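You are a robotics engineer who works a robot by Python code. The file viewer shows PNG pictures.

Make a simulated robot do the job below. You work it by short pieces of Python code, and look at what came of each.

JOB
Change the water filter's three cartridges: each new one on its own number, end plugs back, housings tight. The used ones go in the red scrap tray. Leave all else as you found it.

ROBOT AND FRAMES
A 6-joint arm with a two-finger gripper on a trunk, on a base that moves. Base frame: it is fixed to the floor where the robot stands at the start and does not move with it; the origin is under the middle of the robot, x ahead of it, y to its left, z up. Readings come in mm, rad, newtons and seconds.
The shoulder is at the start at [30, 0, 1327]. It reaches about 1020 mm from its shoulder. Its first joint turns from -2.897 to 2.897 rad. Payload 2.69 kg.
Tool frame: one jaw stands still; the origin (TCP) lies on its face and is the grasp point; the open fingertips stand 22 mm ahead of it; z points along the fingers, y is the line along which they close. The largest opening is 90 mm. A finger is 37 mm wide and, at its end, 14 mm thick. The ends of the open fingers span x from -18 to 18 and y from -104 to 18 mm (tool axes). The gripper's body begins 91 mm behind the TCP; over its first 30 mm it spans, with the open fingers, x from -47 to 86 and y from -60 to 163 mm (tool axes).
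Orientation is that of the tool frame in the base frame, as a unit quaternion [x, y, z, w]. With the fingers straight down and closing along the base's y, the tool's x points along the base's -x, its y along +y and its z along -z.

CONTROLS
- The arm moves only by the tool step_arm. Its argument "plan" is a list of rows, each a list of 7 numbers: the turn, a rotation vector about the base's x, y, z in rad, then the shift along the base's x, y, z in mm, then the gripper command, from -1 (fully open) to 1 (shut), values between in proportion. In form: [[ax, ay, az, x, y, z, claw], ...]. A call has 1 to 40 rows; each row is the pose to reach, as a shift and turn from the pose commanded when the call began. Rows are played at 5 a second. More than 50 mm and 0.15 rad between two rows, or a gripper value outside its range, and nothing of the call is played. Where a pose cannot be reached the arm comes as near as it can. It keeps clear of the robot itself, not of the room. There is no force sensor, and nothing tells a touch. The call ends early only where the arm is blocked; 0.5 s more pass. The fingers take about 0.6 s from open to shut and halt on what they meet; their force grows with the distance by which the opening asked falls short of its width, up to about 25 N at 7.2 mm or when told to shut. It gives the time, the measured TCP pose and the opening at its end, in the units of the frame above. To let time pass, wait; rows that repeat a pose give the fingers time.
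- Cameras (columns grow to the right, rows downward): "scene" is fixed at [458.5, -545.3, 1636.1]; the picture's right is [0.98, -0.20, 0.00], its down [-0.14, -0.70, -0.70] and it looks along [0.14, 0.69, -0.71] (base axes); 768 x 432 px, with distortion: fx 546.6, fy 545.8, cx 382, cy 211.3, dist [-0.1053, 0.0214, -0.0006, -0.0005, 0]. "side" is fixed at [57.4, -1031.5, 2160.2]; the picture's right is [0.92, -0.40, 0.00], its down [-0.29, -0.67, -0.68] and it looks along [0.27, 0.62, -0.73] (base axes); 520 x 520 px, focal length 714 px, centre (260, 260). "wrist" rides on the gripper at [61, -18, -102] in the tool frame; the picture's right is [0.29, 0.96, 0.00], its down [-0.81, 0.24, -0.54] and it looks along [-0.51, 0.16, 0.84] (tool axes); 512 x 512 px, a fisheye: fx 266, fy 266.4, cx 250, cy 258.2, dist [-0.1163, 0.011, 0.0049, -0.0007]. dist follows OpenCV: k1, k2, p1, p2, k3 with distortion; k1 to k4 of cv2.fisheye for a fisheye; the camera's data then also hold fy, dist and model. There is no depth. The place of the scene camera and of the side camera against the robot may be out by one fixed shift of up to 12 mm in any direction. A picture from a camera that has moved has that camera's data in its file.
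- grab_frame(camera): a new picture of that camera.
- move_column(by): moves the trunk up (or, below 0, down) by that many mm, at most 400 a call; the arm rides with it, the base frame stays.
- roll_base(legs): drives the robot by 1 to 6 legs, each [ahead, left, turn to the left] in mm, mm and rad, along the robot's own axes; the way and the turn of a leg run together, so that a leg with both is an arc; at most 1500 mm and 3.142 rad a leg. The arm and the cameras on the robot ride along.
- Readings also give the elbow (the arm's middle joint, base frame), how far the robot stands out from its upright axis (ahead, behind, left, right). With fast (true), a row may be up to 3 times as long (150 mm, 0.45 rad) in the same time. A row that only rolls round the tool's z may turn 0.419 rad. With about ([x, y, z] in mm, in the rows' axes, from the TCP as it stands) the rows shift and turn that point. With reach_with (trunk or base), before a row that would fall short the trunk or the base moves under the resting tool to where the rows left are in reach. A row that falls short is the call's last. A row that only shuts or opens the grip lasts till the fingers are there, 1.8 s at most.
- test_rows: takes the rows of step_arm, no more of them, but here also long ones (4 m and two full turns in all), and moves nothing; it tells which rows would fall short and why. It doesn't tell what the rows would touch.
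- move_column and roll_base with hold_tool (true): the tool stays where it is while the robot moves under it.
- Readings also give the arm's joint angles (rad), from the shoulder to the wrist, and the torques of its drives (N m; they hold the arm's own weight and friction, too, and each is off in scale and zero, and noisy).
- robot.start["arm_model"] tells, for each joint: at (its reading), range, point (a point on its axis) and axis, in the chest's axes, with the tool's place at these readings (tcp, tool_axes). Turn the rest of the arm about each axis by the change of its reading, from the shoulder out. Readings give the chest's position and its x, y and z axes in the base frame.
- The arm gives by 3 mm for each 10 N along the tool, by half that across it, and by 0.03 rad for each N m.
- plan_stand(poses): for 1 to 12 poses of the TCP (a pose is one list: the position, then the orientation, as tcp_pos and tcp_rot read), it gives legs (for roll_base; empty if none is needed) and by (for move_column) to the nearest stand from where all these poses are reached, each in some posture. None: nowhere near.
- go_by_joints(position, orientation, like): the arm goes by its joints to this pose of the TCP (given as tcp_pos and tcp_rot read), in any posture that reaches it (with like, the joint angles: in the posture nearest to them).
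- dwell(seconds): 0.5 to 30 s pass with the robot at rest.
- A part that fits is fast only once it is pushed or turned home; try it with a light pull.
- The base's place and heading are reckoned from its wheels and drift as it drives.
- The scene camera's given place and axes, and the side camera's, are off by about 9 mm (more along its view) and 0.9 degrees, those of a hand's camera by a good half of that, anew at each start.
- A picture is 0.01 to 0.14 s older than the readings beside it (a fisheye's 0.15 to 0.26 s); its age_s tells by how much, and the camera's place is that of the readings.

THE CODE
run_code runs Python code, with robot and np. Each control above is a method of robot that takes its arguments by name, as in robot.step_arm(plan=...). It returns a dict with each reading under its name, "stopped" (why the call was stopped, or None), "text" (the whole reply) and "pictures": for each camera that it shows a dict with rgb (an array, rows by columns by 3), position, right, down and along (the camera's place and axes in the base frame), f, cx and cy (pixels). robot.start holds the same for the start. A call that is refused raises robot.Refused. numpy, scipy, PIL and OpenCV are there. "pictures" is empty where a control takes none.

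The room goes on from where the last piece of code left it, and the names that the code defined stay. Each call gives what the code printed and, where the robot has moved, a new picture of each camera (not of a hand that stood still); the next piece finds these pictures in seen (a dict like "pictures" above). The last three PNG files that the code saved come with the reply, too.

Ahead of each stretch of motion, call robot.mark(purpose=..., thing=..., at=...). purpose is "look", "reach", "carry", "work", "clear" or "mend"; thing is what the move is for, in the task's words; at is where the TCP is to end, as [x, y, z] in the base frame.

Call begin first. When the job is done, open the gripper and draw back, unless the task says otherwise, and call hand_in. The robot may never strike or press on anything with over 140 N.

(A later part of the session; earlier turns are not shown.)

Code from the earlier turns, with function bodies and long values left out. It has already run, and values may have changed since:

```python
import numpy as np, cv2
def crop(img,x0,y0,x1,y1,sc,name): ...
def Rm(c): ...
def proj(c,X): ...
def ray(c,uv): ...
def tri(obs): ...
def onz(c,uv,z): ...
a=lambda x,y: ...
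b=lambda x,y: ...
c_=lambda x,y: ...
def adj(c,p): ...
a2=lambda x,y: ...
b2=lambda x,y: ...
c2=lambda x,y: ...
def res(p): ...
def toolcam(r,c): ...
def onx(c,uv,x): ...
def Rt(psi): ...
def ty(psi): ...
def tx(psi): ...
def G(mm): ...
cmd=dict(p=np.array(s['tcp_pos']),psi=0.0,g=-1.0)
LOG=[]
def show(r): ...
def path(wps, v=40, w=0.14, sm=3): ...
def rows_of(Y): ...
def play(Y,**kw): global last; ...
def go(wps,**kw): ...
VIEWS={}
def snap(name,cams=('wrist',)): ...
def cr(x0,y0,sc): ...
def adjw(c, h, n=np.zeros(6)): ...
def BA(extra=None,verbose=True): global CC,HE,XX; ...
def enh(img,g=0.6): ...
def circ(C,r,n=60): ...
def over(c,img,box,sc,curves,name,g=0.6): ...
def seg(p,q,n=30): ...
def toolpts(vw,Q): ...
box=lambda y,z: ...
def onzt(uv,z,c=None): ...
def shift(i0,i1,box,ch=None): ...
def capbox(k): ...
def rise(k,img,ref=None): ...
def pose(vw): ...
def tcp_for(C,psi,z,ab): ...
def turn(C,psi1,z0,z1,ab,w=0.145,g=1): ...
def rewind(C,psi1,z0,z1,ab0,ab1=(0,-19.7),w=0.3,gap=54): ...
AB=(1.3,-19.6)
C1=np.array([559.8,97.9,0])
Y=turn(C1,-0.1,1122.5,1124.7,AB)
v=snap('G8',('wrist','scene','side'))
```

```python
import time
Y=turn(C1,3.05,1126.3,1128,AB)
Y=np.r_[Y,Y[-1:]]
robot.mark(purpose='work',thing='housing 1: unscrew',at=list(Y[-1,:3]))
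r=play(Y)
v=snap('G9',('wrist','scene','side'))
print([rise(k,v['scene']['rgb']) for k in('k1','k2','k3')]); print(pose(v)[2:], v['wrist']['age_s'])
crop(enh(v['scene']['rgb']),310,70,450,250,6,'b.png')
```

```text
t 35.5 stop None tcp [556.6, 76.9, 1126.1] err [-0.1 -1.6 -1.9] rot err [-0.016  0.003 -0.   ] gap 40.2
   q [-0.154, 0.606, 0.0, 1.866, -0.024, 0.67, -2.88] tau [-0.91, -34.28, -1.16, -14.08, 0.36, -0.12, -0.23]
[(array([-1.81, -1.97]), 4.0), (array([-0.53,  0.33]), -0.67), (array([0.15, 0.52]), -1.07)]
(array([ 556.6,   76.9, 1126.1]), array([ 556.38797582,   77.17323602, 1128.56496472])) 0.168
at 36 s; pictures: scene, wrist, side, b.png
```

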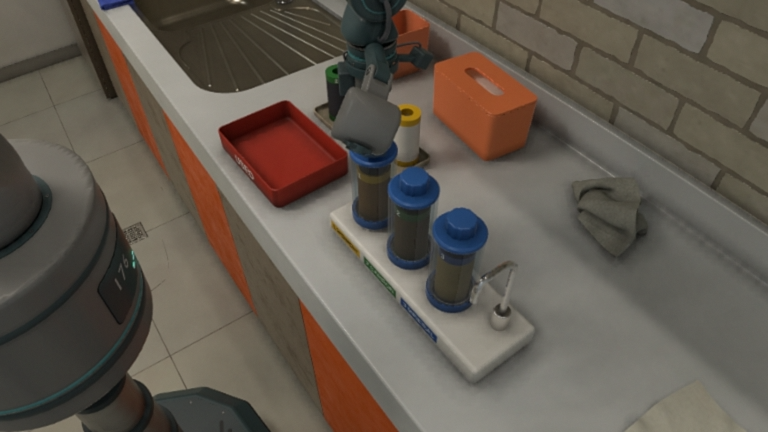

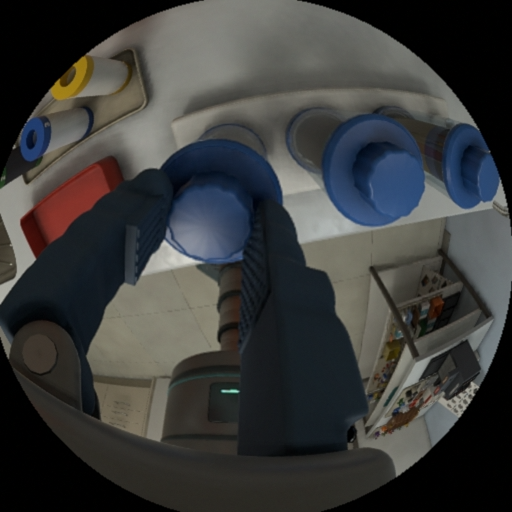

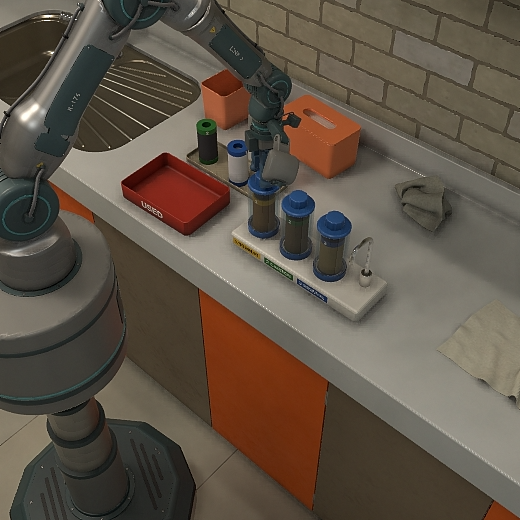

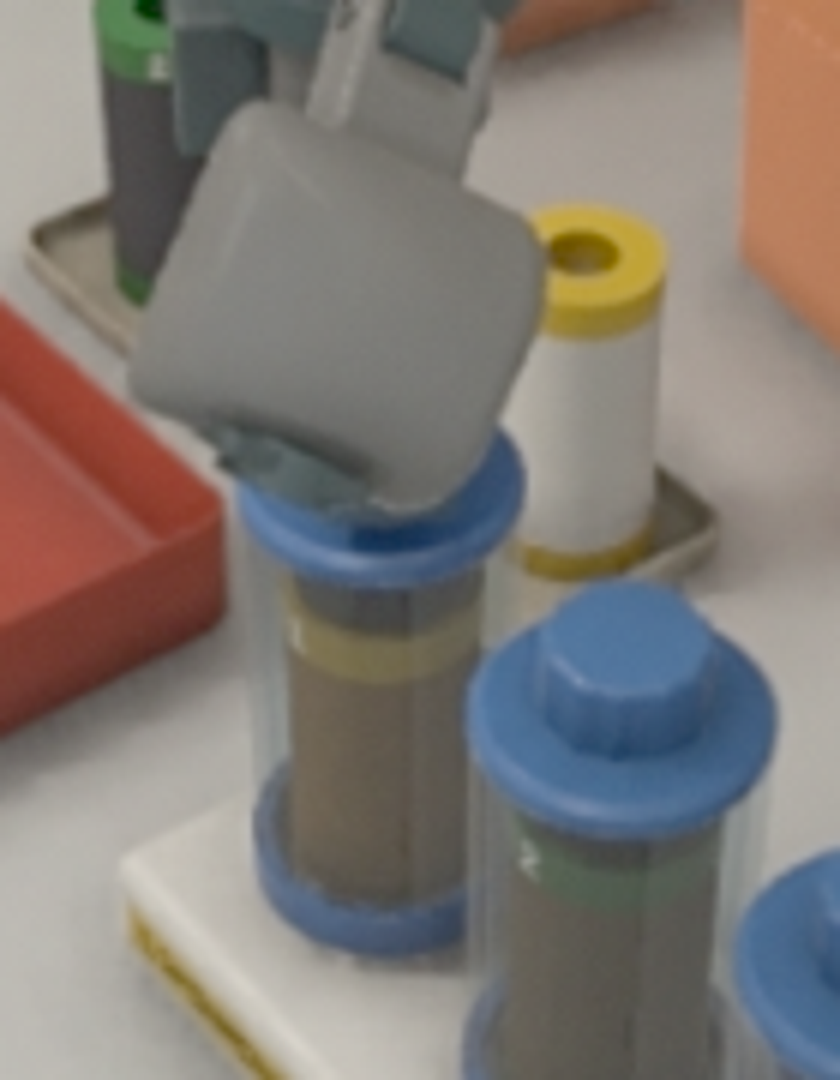

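```python
robot.mark(purpose='mend',thing='housing 1: take the pull off',at=list(cmd['p']+[0,0,-3.5]))
r=play([np.r_[cmd['p']+[0,0,-1.8],cmd['psi'],1],np.r_[cmd['p']+[0,0,-3.5],cmd['psi'],1]])
v=snap('G10',('wrist','scene','side'))
print([rise(k,v['scene']['rgb']) for k in('k1','k2','k3')]); print(pose(v)[2:], v['wrist']['age_s']); print(r['text'])
for c_m,r_ in LOG: print(r_['time'],r_['chest position'],r_['trunk travel left (down, up)'],r_['elbow'])
crop(enh(v['scene']['rgb']),325,180,425,260,10,'a.png')
crop(enh(VIEWS['G9']['scene']['rgb']),325,180,425,260,10,'b.png')
crop(enh(v['side']['rgb']),225,200,325,270,10,'c.png')
```

```text
t 36.4 stop None tcp [555.7, 78.7, 1125.9] err [-1.   0.2  1.4] rot err [-0.01   0.     0.002] gap 40.2
   q [-0.154, 0.607, 0.0, 1.869, -0.021, 0.661, -2.882] tau [-0.03, -33.26, -0.82, -13.37, 0.36, -0.29, -0.04]
[(array([-1.92, -1.57]), 3.18), (array([-1.13,  0.4 ]), -0.81), (array([-0.4 ,  0.16]), -0.33)]
(array([ 555.7,   78.7, 1125.9]), array([ 554.83704176,   78.64740105, 1125.51449664])) 0.181
time: 36.4
tcp_pos: [555.7, 78.7, 1125.9]
tcp_rot: [0.999, -0.045, 0.0, 0.005]
finger_gap: 40.2
joint angles: [-0.154, 0.607, 0.0, 1.869, -0.021, 0.661, -2.882]
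joint torques: [-0.03, -33.26, -0.82, -13.37, 0.36, -0.29, -0.04]
elbow: [292.4, 42.3, 1635.6]
joints allow a turn about the tool's z of: [5.934, 0.0]
trunk travel left (down, up): [-395.0, 145.0]
robot x, y, heading: [0.3, 0.5, -0.001]
stands out: [644.0, 270.0, 270.0, 270.0]
chest position: [6.3, -0.2, 1325.5]
chest axes: [[1.0, 0.0001, -0.0047], [-0.0001, 1.0, -0.0006], [0.0047, 0.0006, 1.0]]
3.4 [3.4, -0.0, 1324.9] [-395.0, 145.0] [182.6, -31.9, 1703.1]
7.0 [4.9, 0.9, 1325.0] [-395.0, 145.0] [275.8, 35.0, 1650.8]
9.2 [5.2, 1.3, 1325.0] [-395.0, 145.0] [303.3, 40.9, 1626.4]
11.3 [6.9, -0.6, 1325.5] [-395.0, 145.0] [310.0, 50.0, 1621.7]
15.3 [4.2, 2.5, 1325.6] [-395.0, 145.0] [290.1, 56.9, 1636.2]
19.0 [4.6, 1.6, 1325.2] [-395.0, 145.0] [296.2, 40.6, 1634.3]
19.5 [5.6, -0.5, 1325.6] [-395.0, 145.0] [292.8, 40.2, 1633.8]
25.5 [2.7, 0.6, 1326.1] [-395.0, 145.0] [299.4, 40.5, 1626.2]
29.6 [5.1, 0.7, 1325.5] [-395.0, 145.0] [298.3, 60.9, 1631.7]
30.2 [6.1, 1.6, 1325.6] [-395.0, 145.0] [295.1, 57.2, 1631.2]
35.5 [6.7, -0.5, 1325.5] [-395.0, 145.0] [289.2, 38.2, 1636.5]
36.4 [6.3, -0.2, 1325.5] [-395.0, 145.0] [292.4, 42.3, 1635.6]
at 36 s; pictures: scene, wrist, side, a.png, b.png, c.png
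```

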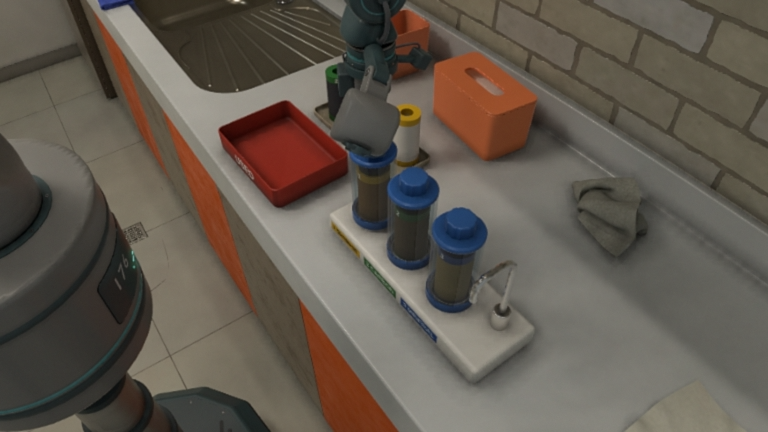

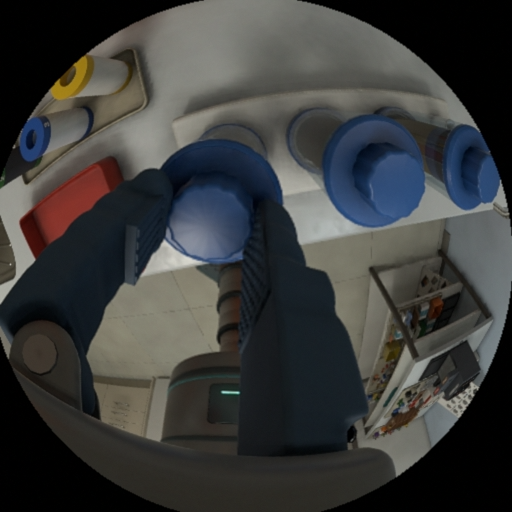

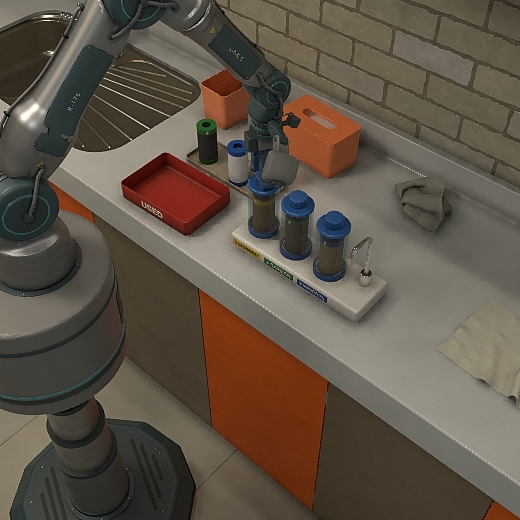

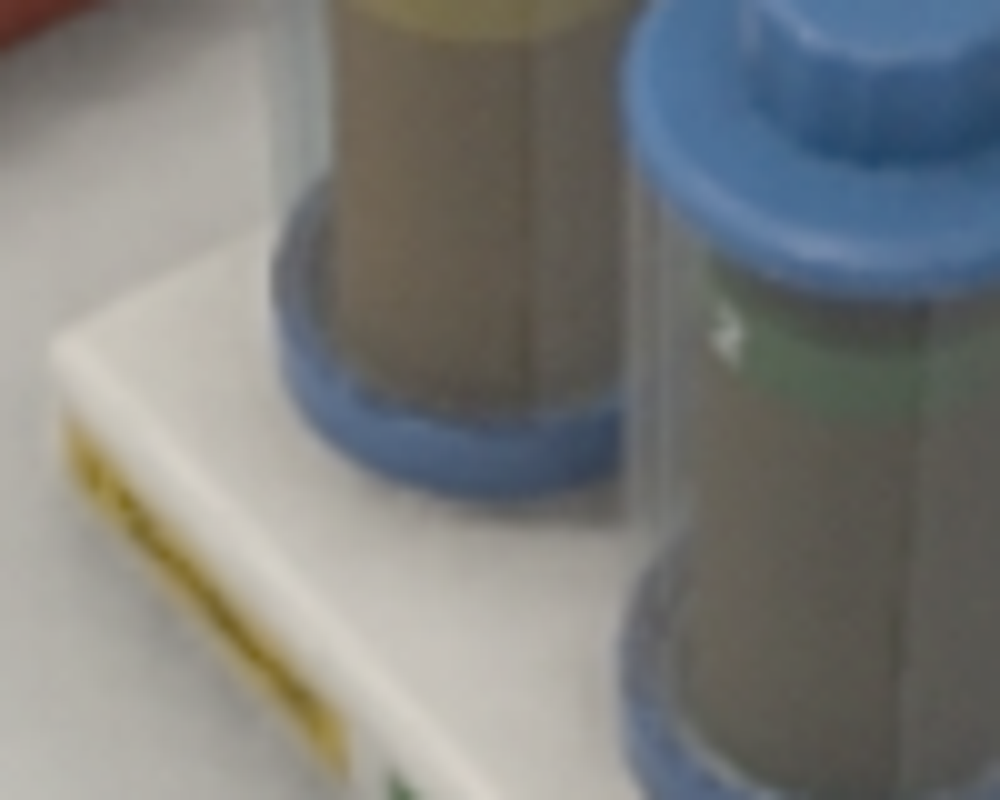

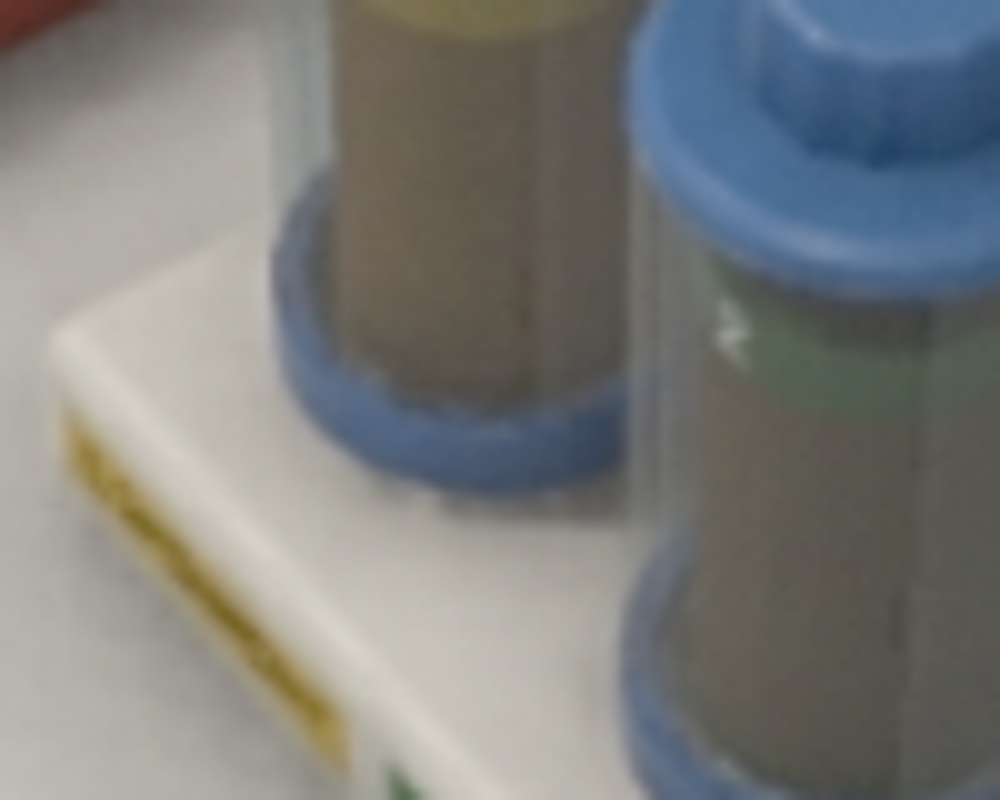

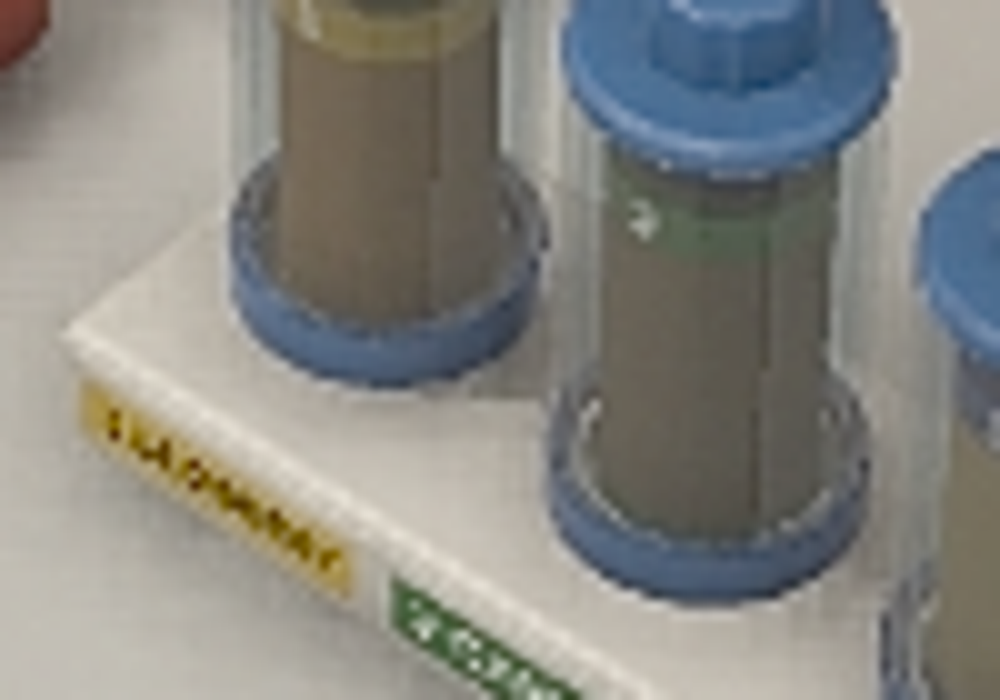

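```python
Y=rewind(C1,-2.7,1122.5,1121.5,AB)
Y=np.r_[[np.r_[tcp_for(C1,3.05,1122.5,AB),3.05,1]],Y]
robot.mark(purpose='reach',thing='housing 1: fresh grip for the next stroke',at=list(Y[-1,:3]))
r=play(Y,fast=True)
v=snap('G11',('wrist','scene','side'))
print([rise(k,v['scene']['rgb']) for k in('k1','k2','k3')]); print(pose(v)[2:])
crop(enh(v['wrist']['rgb']),60,120,380,400,4,'a.png')
crop(enh(v['scene']['rgb']),310,70,450,250,6,'b.png')
```

```text
t 42.5 stop None tcp [568.1, 78.9, 1123.6] err [-0.1 -1.2  2.1] rot err [-0.001 -0.004 -0.004] gap 40.2
   q [-0.148, 0.637, 0.0, 1.824, -0.003, 0.675, 2.857] tau [-0.43, -20.47, -1.3, -6.74, -0.09, -0.34, -0.1]
[(array([-2.2 , -1.76]), 3.57), (array([-1.29,  0.53]), -1.07), (array([-0.52,  0.19]), -0.39)]
(array([ 568.1,   78.9, 1123.6]), array([ 567.39198434,   80.45520449, 1123.75118721]))
at 43 s; pictures: scene, wrist, side, a.png, b.png
```

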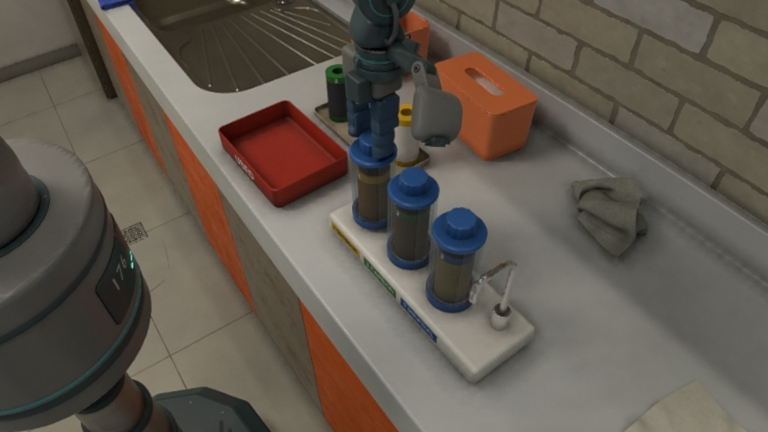

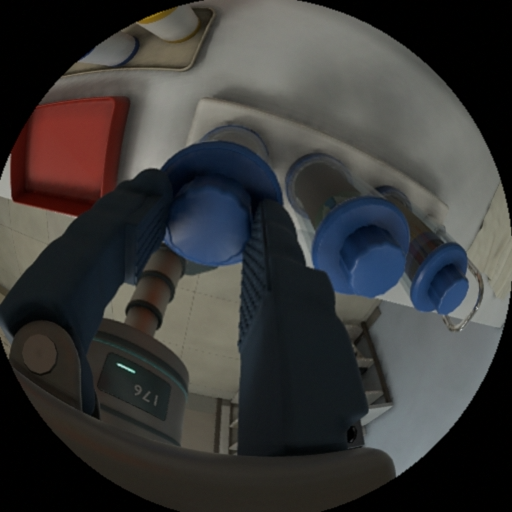

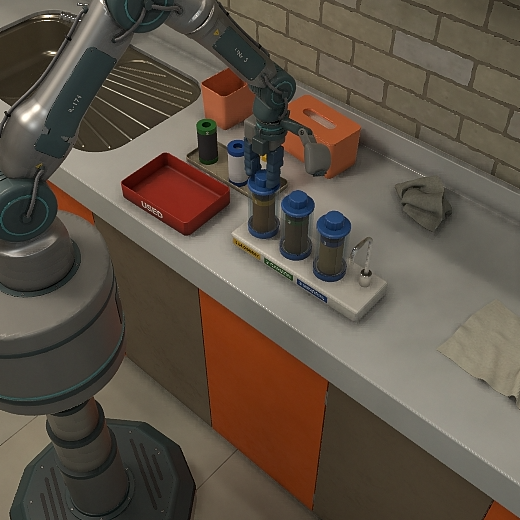

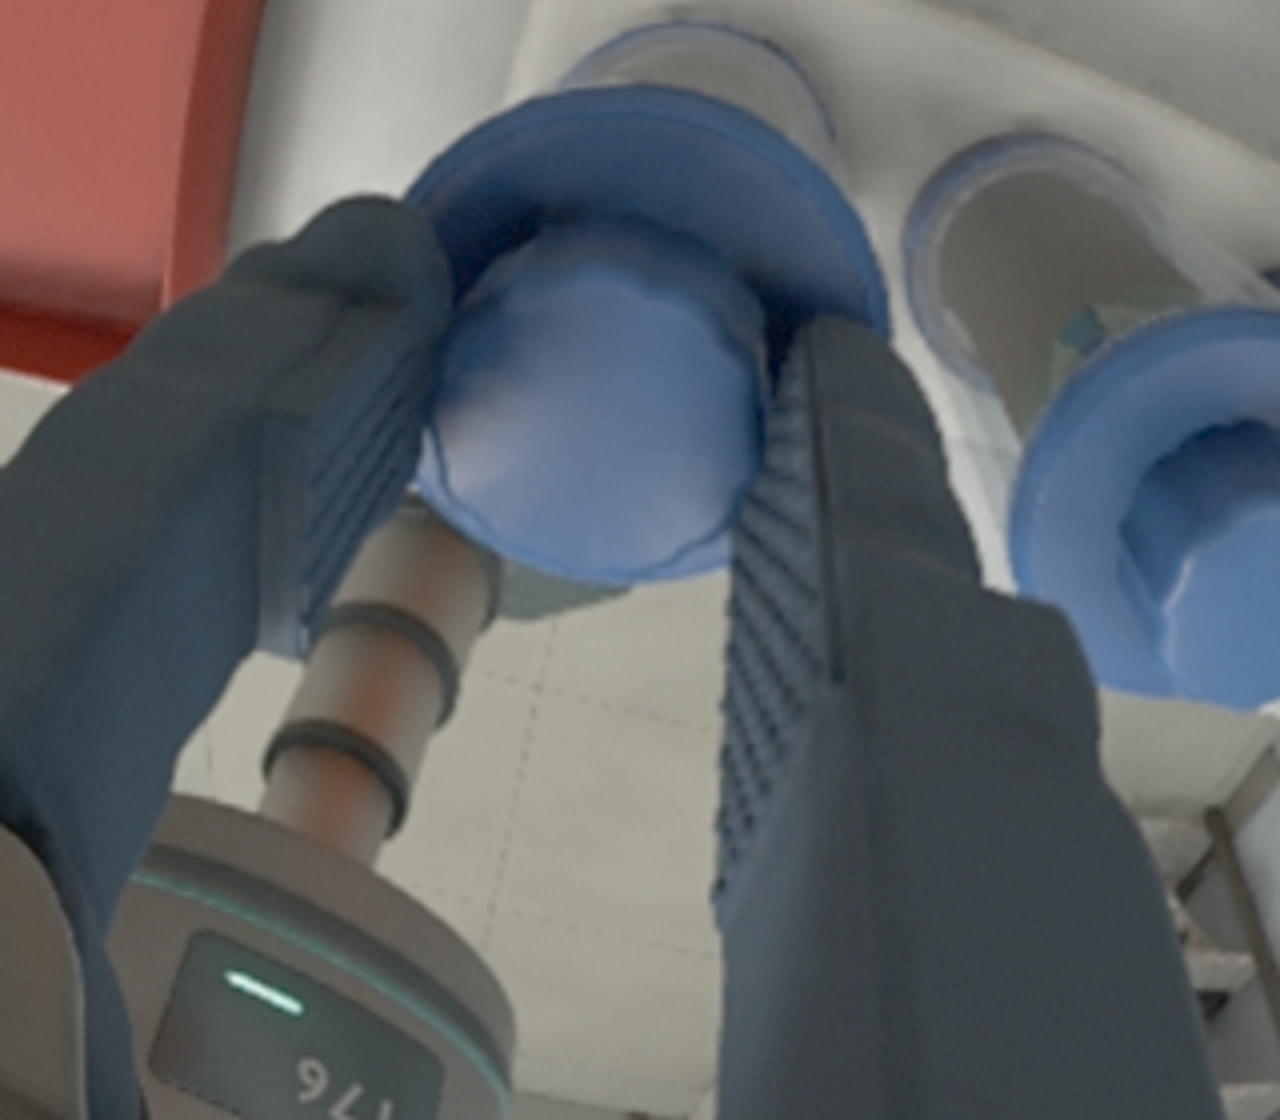

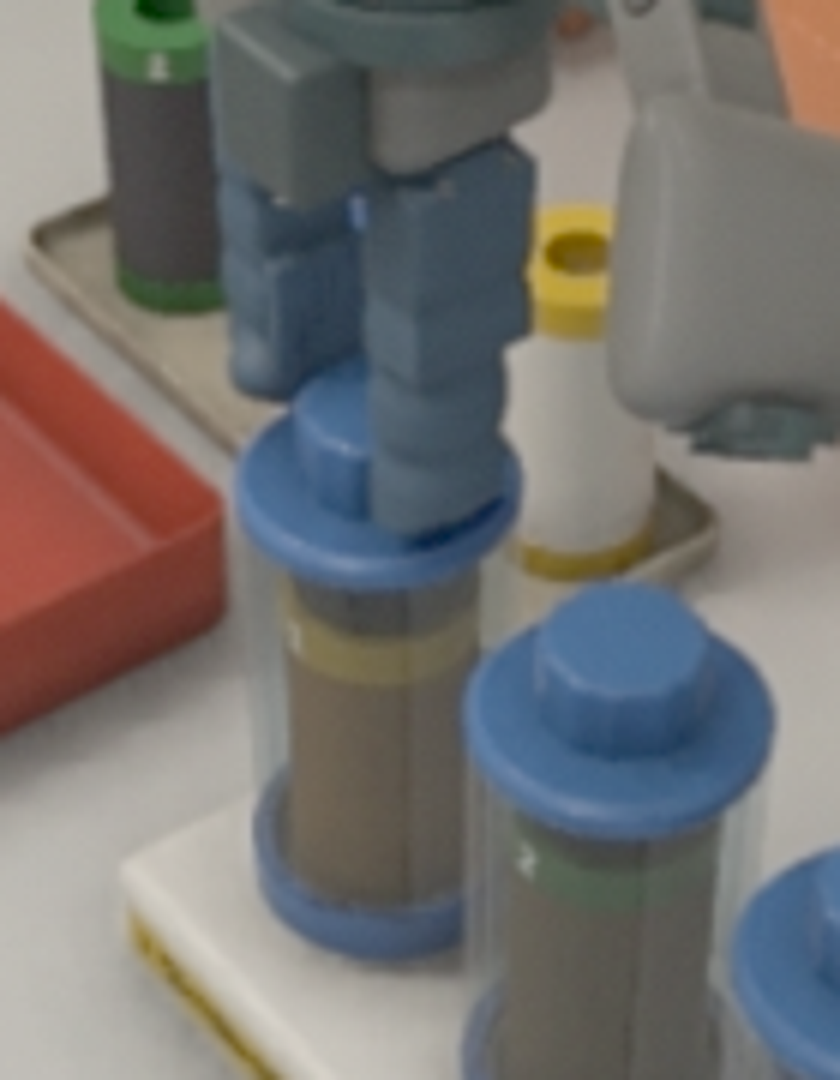

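```python
AB=(0.3,-19.6); C1=np.array([559.5,97.8,0])
Y=turn(C1,-0.9,1123.0,1124.3,AB)
Y=np.r_[Y,[Y[-1]+[0,0,2,0,0],Y[-1]+[0,0,3.5,0,0]]]
robot.mark(purpose='work',thing='housing 1: unscrew',at=list(Y[-1,:3]))
r=play(Y)
v=snap('G12',('wrist','scene','side'))
print([rise(k,v['scene']['rgb']) for k in('k1','k2','k3')]); print(pose(v)[2:])
crop(enh(v['scene']['rgb']),310,70,450,250,6,'b.png')
```

```text
t 45.9 stop None tcp [574.6, 109.8, 1123.3] err [-0.4  0.1 -4.5] rot err [ 0.001 -0.003  0.007] gap 40.2
   q [-0.199, 0.649, 0.0, 1.789, 0.002, 0.695, 1.093] tau [0.12, -28.23, -0.67, -8.02, -0.09, 1.07, -0.14]
[(array([-1.69, -1.94]), 3.94), (array([-1.2,  0.4]), -0.81), (array([-0.4 ,  0.12]), -0.25)]
(array([ 574.6,  109.8, 1123.3]), array([ 573.66033478,  110.85111718, 1124.95070415]))
at 46 s; pictures: scene, wrist, side, b.png
```

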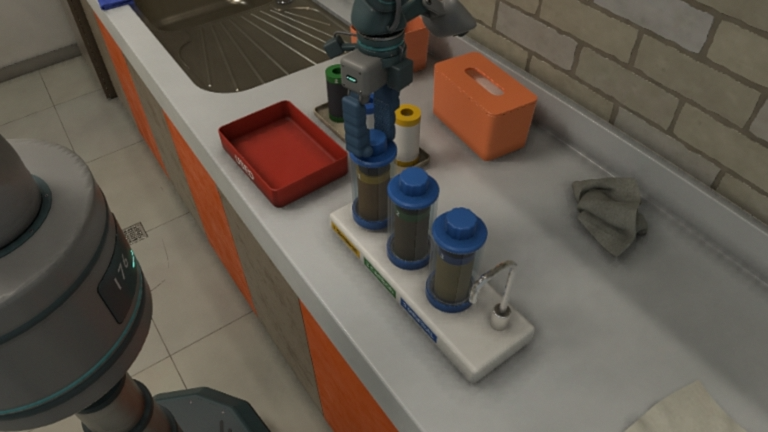

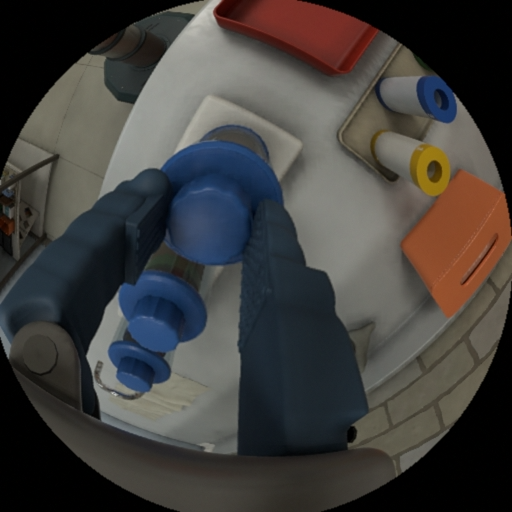

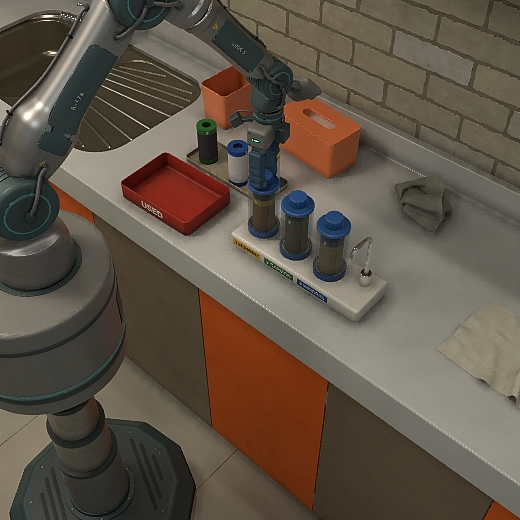

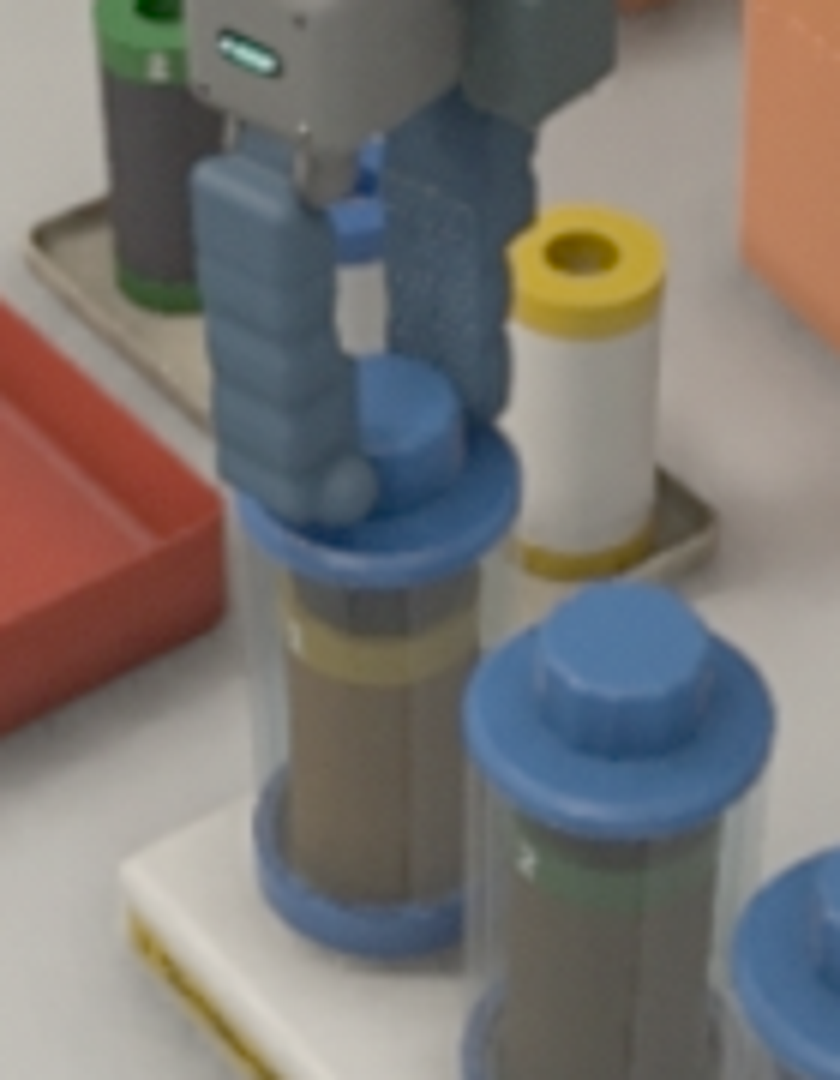

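```python
Y=turn(C1,3.05,1124.8,1126.3,AB)
Y=np.r_[Y,[Y[-1]+[0,0,1.5,0,0],Y[-1]+[0,0,3,0,0]]]
robot.mark(purpose='work',thing='housing 1: unscrew',at=list(Y[-1,:3]))
r=play(Y)
v=snap('G13',('wrist','scene','side'))
print([rise(k,v['scene']['rgb']) for k in('k1','k2','k3')]); print(pose(v)[2:])
crop(enh(v['scene']['rgb']),310,70,450,250,6,'b.png')
im=np.concatenate([enh(VIEWS[n]['wrist']['rgb'])[130:280,150:300] for n in('G11','G12','G13')],1)
crop(im,0,0,450,150,3.5,'a.png')
```

```text
t 52.3 stop None tcp [557.4, 78.1, 1124.7] err [-0.  -0.2 -4.6] rot err [-0.004  0.004 -0.002] gap 40.2
   q [-0.148, 0.609, 0.0, 1.862, -0.005, 0.668, -2.894] tau [1.34, -28.03, -0.89, -8.85, -0.17, 0.42, -0.11]
[(array([-2.62, -2.96]), 6.0), (array([-1.24,  0.42]), -0.85), (array([-0.53,  0.13]), -0.27)]
(array([ 557.4,   78.1, 1124.7]), array([ 557.42253044,   77.18952688, 1126.26898232]))
at 52 s; pictures: scene, wrist, side, b.png, a.png
```

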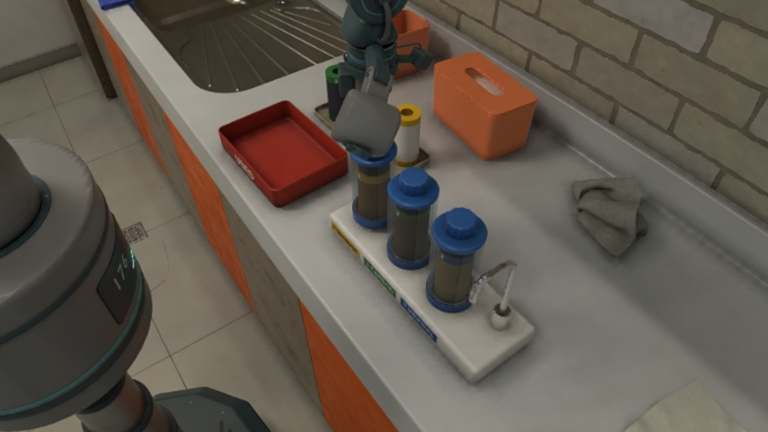

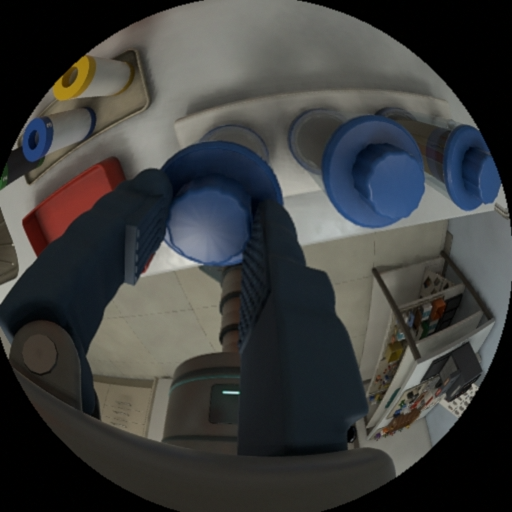

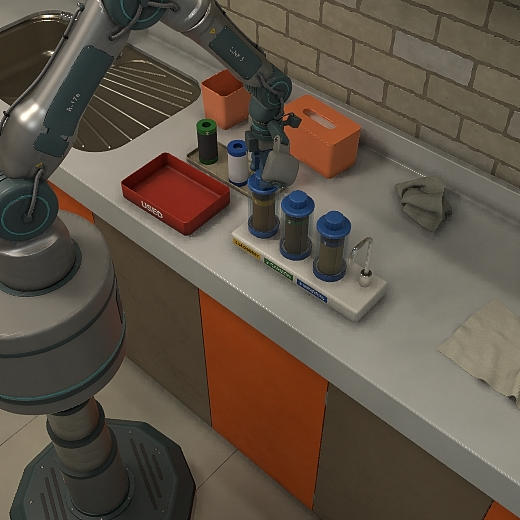

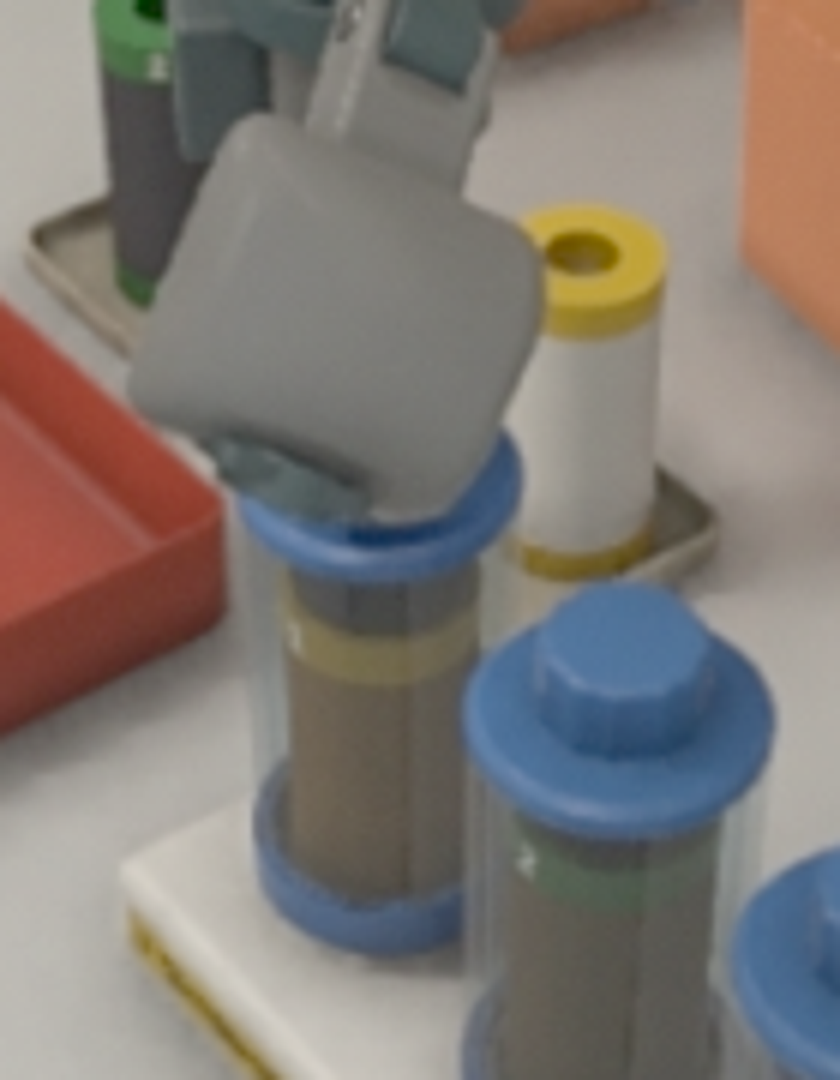

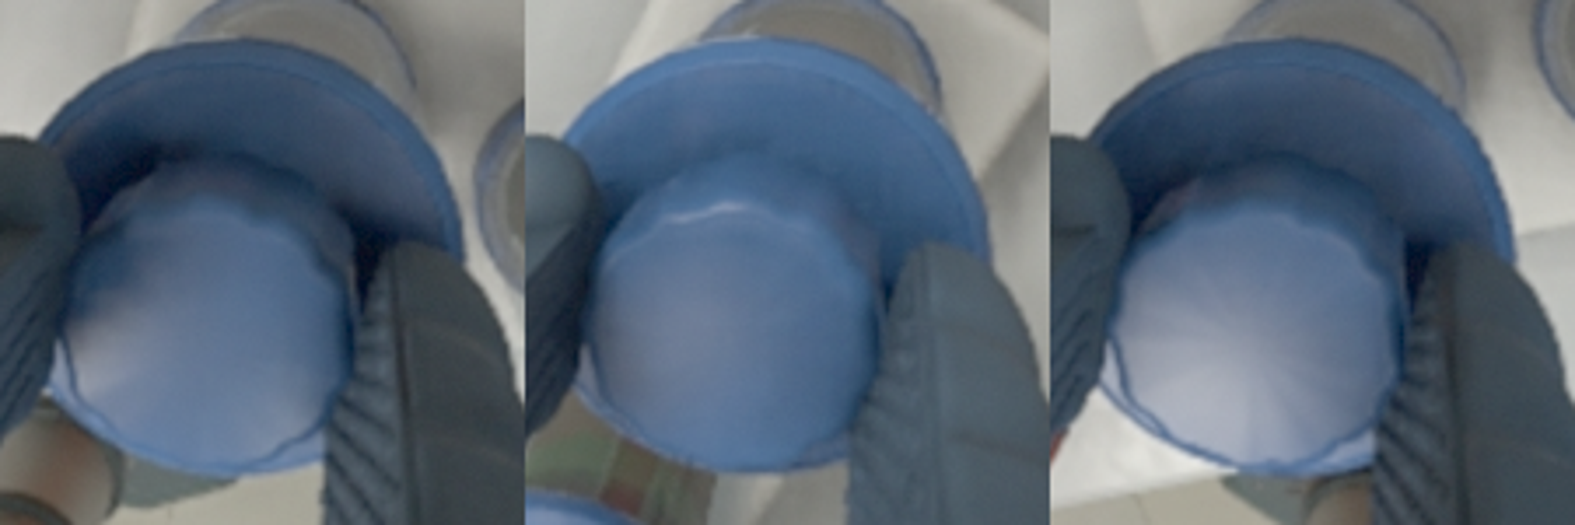

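```python
def rewind(C,psi1,z0,z1,ab0,ab1=(0,-19.7),w=0.33,gap=54):
    p0=cmd['psi']
    pre=[np.r_[tcp_for(C,p0,z0,ab0),p0,G(gap)],np.r_[tcp_for(C,p0,z0,(0,-23.5)),p0,G(gap)]]
    n=int(np.ceil(abs(psi1-p0)/w)); u=np.convolve(np.r_[0,0,np.linspace(0,1,n+1),1,1],np.ones(3)/3,'valid')[1:]
    mid=[np.r_[tcp_for(C,p0+(psi1-p0)*t,z0+(z1-z0)*t+1.2*np.sin(np.pi*t),(0,-24)),p0+(psi1-p0)*t,G(gap)] for t in u]
    post=[np.r_[tcp_for(C,psi1,z1,ab1),psi1,G(46)],np.r_[tcp_for(C,psi1,z1,ab1),psi1,1]]
    return np.array(pre+mid+post)
Y=rewind(C1,-2.7,1125.3,1124.8,AB)
robot.mark(purpose='reach',thing='housing 1: fresh grip for the next stroke',at=list(Y[-1,:3]))
r=play(Y,fast=True)
v=snap('G14',('wrist','scene','side'))
print([rise(k,v['scene']['rgb']) for k in('k1','k2','k3')]); print(pose(v)[2:])
zg=pose(v)[0][2]
assert 38<r['finger_gap']<42
Y=turn(C1,-0.3,zg+1,zg+3.2,AB)
robot.mark(purpose='work',thing='housing 1: unscrew',at=list(Y[-1,:3]))
Y=np.r_[Y,[Y[-1]+[0,0,1.5,0,0]]]
r=play(Y)
v=snap('G15',('wrist','scene','side'))
print([rise(k,v['scene']['rgb']) for k in('k1','k2','k3')]); print(pose(v)[2:])
crop(enh(v['scene']['rgb']),310,70,450,250,6,'b.png')
```

```text
t 57.7 stop None tcp [565.9, 79.5, 1125.3] err [-2.  -0.5  0.5] rot err [ 0.001 -0.004  0.004] gap 40.2
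   q [-0.148, 0.628, 0.0, 1.831, -0.002, 0.675, 2.847] tau [-0.22, -24.55, -1.39, -7.7, -0.41, 0.01, -0.15]
[(array([-2.86, -3.41]), 6.92), (array([-1.14,  0.51]), -1.03), (array([-0.41,  0.1 ]), -0.21)]
(array([ 565.9,   79.5, 1125.3]), array([ 567.28975172,   79.45019806, 1125.05926169]))
t 62.0 stop None tcp [565.1, 116.7, 1128.9] err [-0.5  0.3 -1. ] rot err [ 0.005  0.005 -0.003] gap 40.2
   q [-0.213, 0.632, 0.0, 1.808, 0.009, 0.702, 0.508] tau [0.47, -24.19, -1.06, -8.88, 0.05, 0.1, -0.15]
[(array([-2.62, -4.32]), 8.76), (array([-1.16,  0.47]), -0.95), (array([-0.51,  0.24]), -0.49)]
(array([ 565.1,  116.7, 1128.9]), array([ 563.79690029,  116.75684369, 1131.27332654]))
at 62 s; pictures: scene, wrist, side, b.png
```

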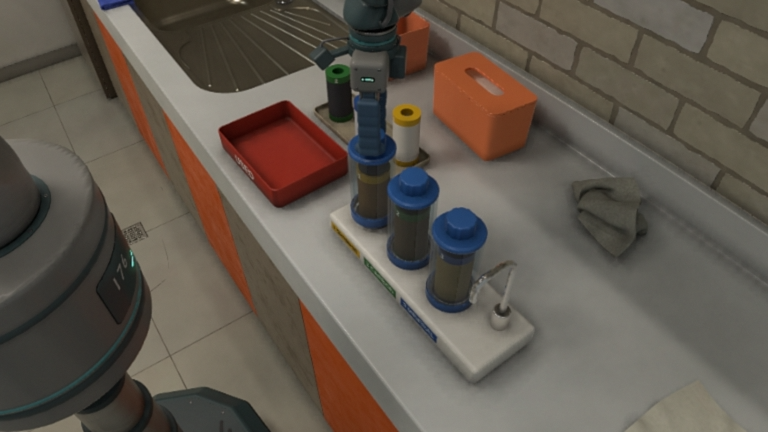

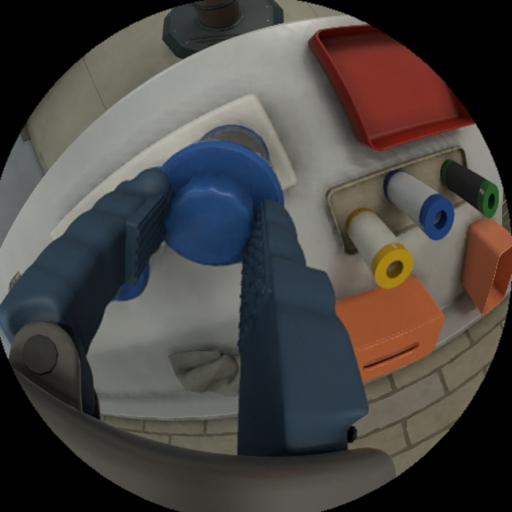

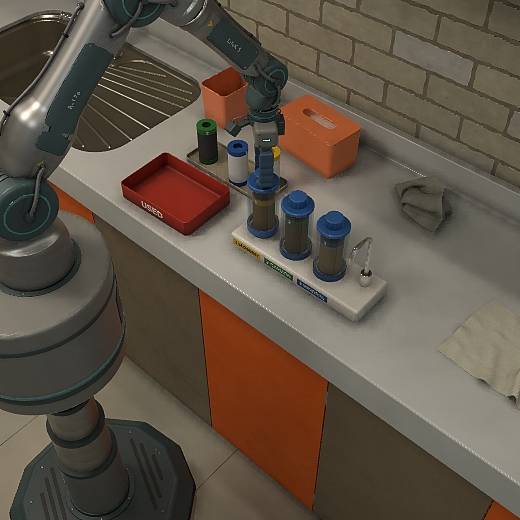

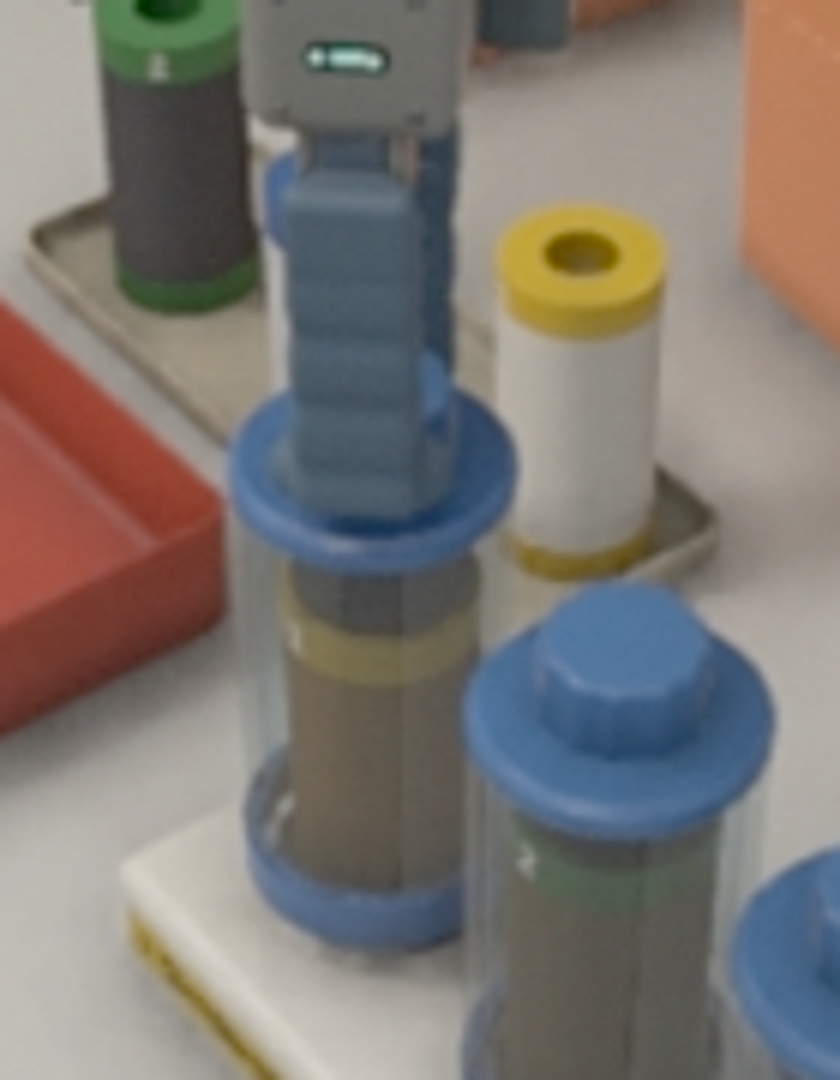

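```python
nrm=np.array([0.912,0.41,0]); row=np.array([0.41,-0.912,0])
C1=np.array([560.0,97.9,0]); AB=(0.5,-19.6); psi=-0.3
P1=C1+137*nrm+20*row; print(P1)
wp=[(tcp_for(C1,psi,1145,AB),psi,1,12),(tcp_for(C1,psi,1285,AB),psi,1,32),(tcp_for(C1+50*nrm,psi,1290,AB),psi,1,32),(tcp_for(P1,psi,1235,AB),psi,1,38),(tcp_for(P1,psi,1090,AB),psi,1,35)]
Y=path(wp); Y=np.r_[Y,Y[-1:]]
print(Y[:,:3].round(0).tolist()); print(robot.test_rows(plan=rows_of(Y))['text'])
robot.mark(purpose='carry',thing='housing 1',at=list(tcp_for(P1,psi,1076,AB)))
r=play(Y)
v=snap('H1',('wrist','scene','side')); print(pose(v)[2:])
crop(enh(v['scene']['rgb']),320,70,520,260,6,'a.png')
crop(enh(v['side']['rgb']),225,110,365,270,7,'b.png')
```

```text
[693.144 135.83    0.   ]
[[566.0, 116.0, 1134.0], [566.0, 116.0, 1145.0], [566.0, 116.0, 1167.0], [566.0, 116.0, 1195.0], [566.0, 116.0, 1225.0], [566.0, 117.0, 1255.0], [576.0, 121.0, 1276.0], [594.0, 128.0, 1286.0], [623.0, 138.0, 1279.0], [652.0, 145.0, 1265.0], [678.0, 150.0, 1244.0], [693.0, 153.0, 1219.0], [699.0, 154.0, 1189.0], [699.0, 154.0, 1156.0], [699.0, 154.0, 1123.0], [699.0, 154.0, 1101.0], [699.0, 154.0, 1090.0], [699.0, 154.0, 1090.0]]
every row is in reach
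t 65.9 stop None tcp [697.4, 155.3, 1088.8] err [-2.   0.9 -1.2] rot err [ 0.     0.    -0.003] gap 40.2
   q [-0.229, 0.967, 0.0, 1.25, 0.002, 0.92, 0.531] tau [1.01, -31.56, -0.87, -9.63, -0.04, 0.12, -0.17]
(array([ 697.4,  155.3, 1088.8]), array([ 697.64835945,  155.81916517, 1089.6526575 ]))
at 66 s; pictures: scene, wrist, side, a.png, b.png
```

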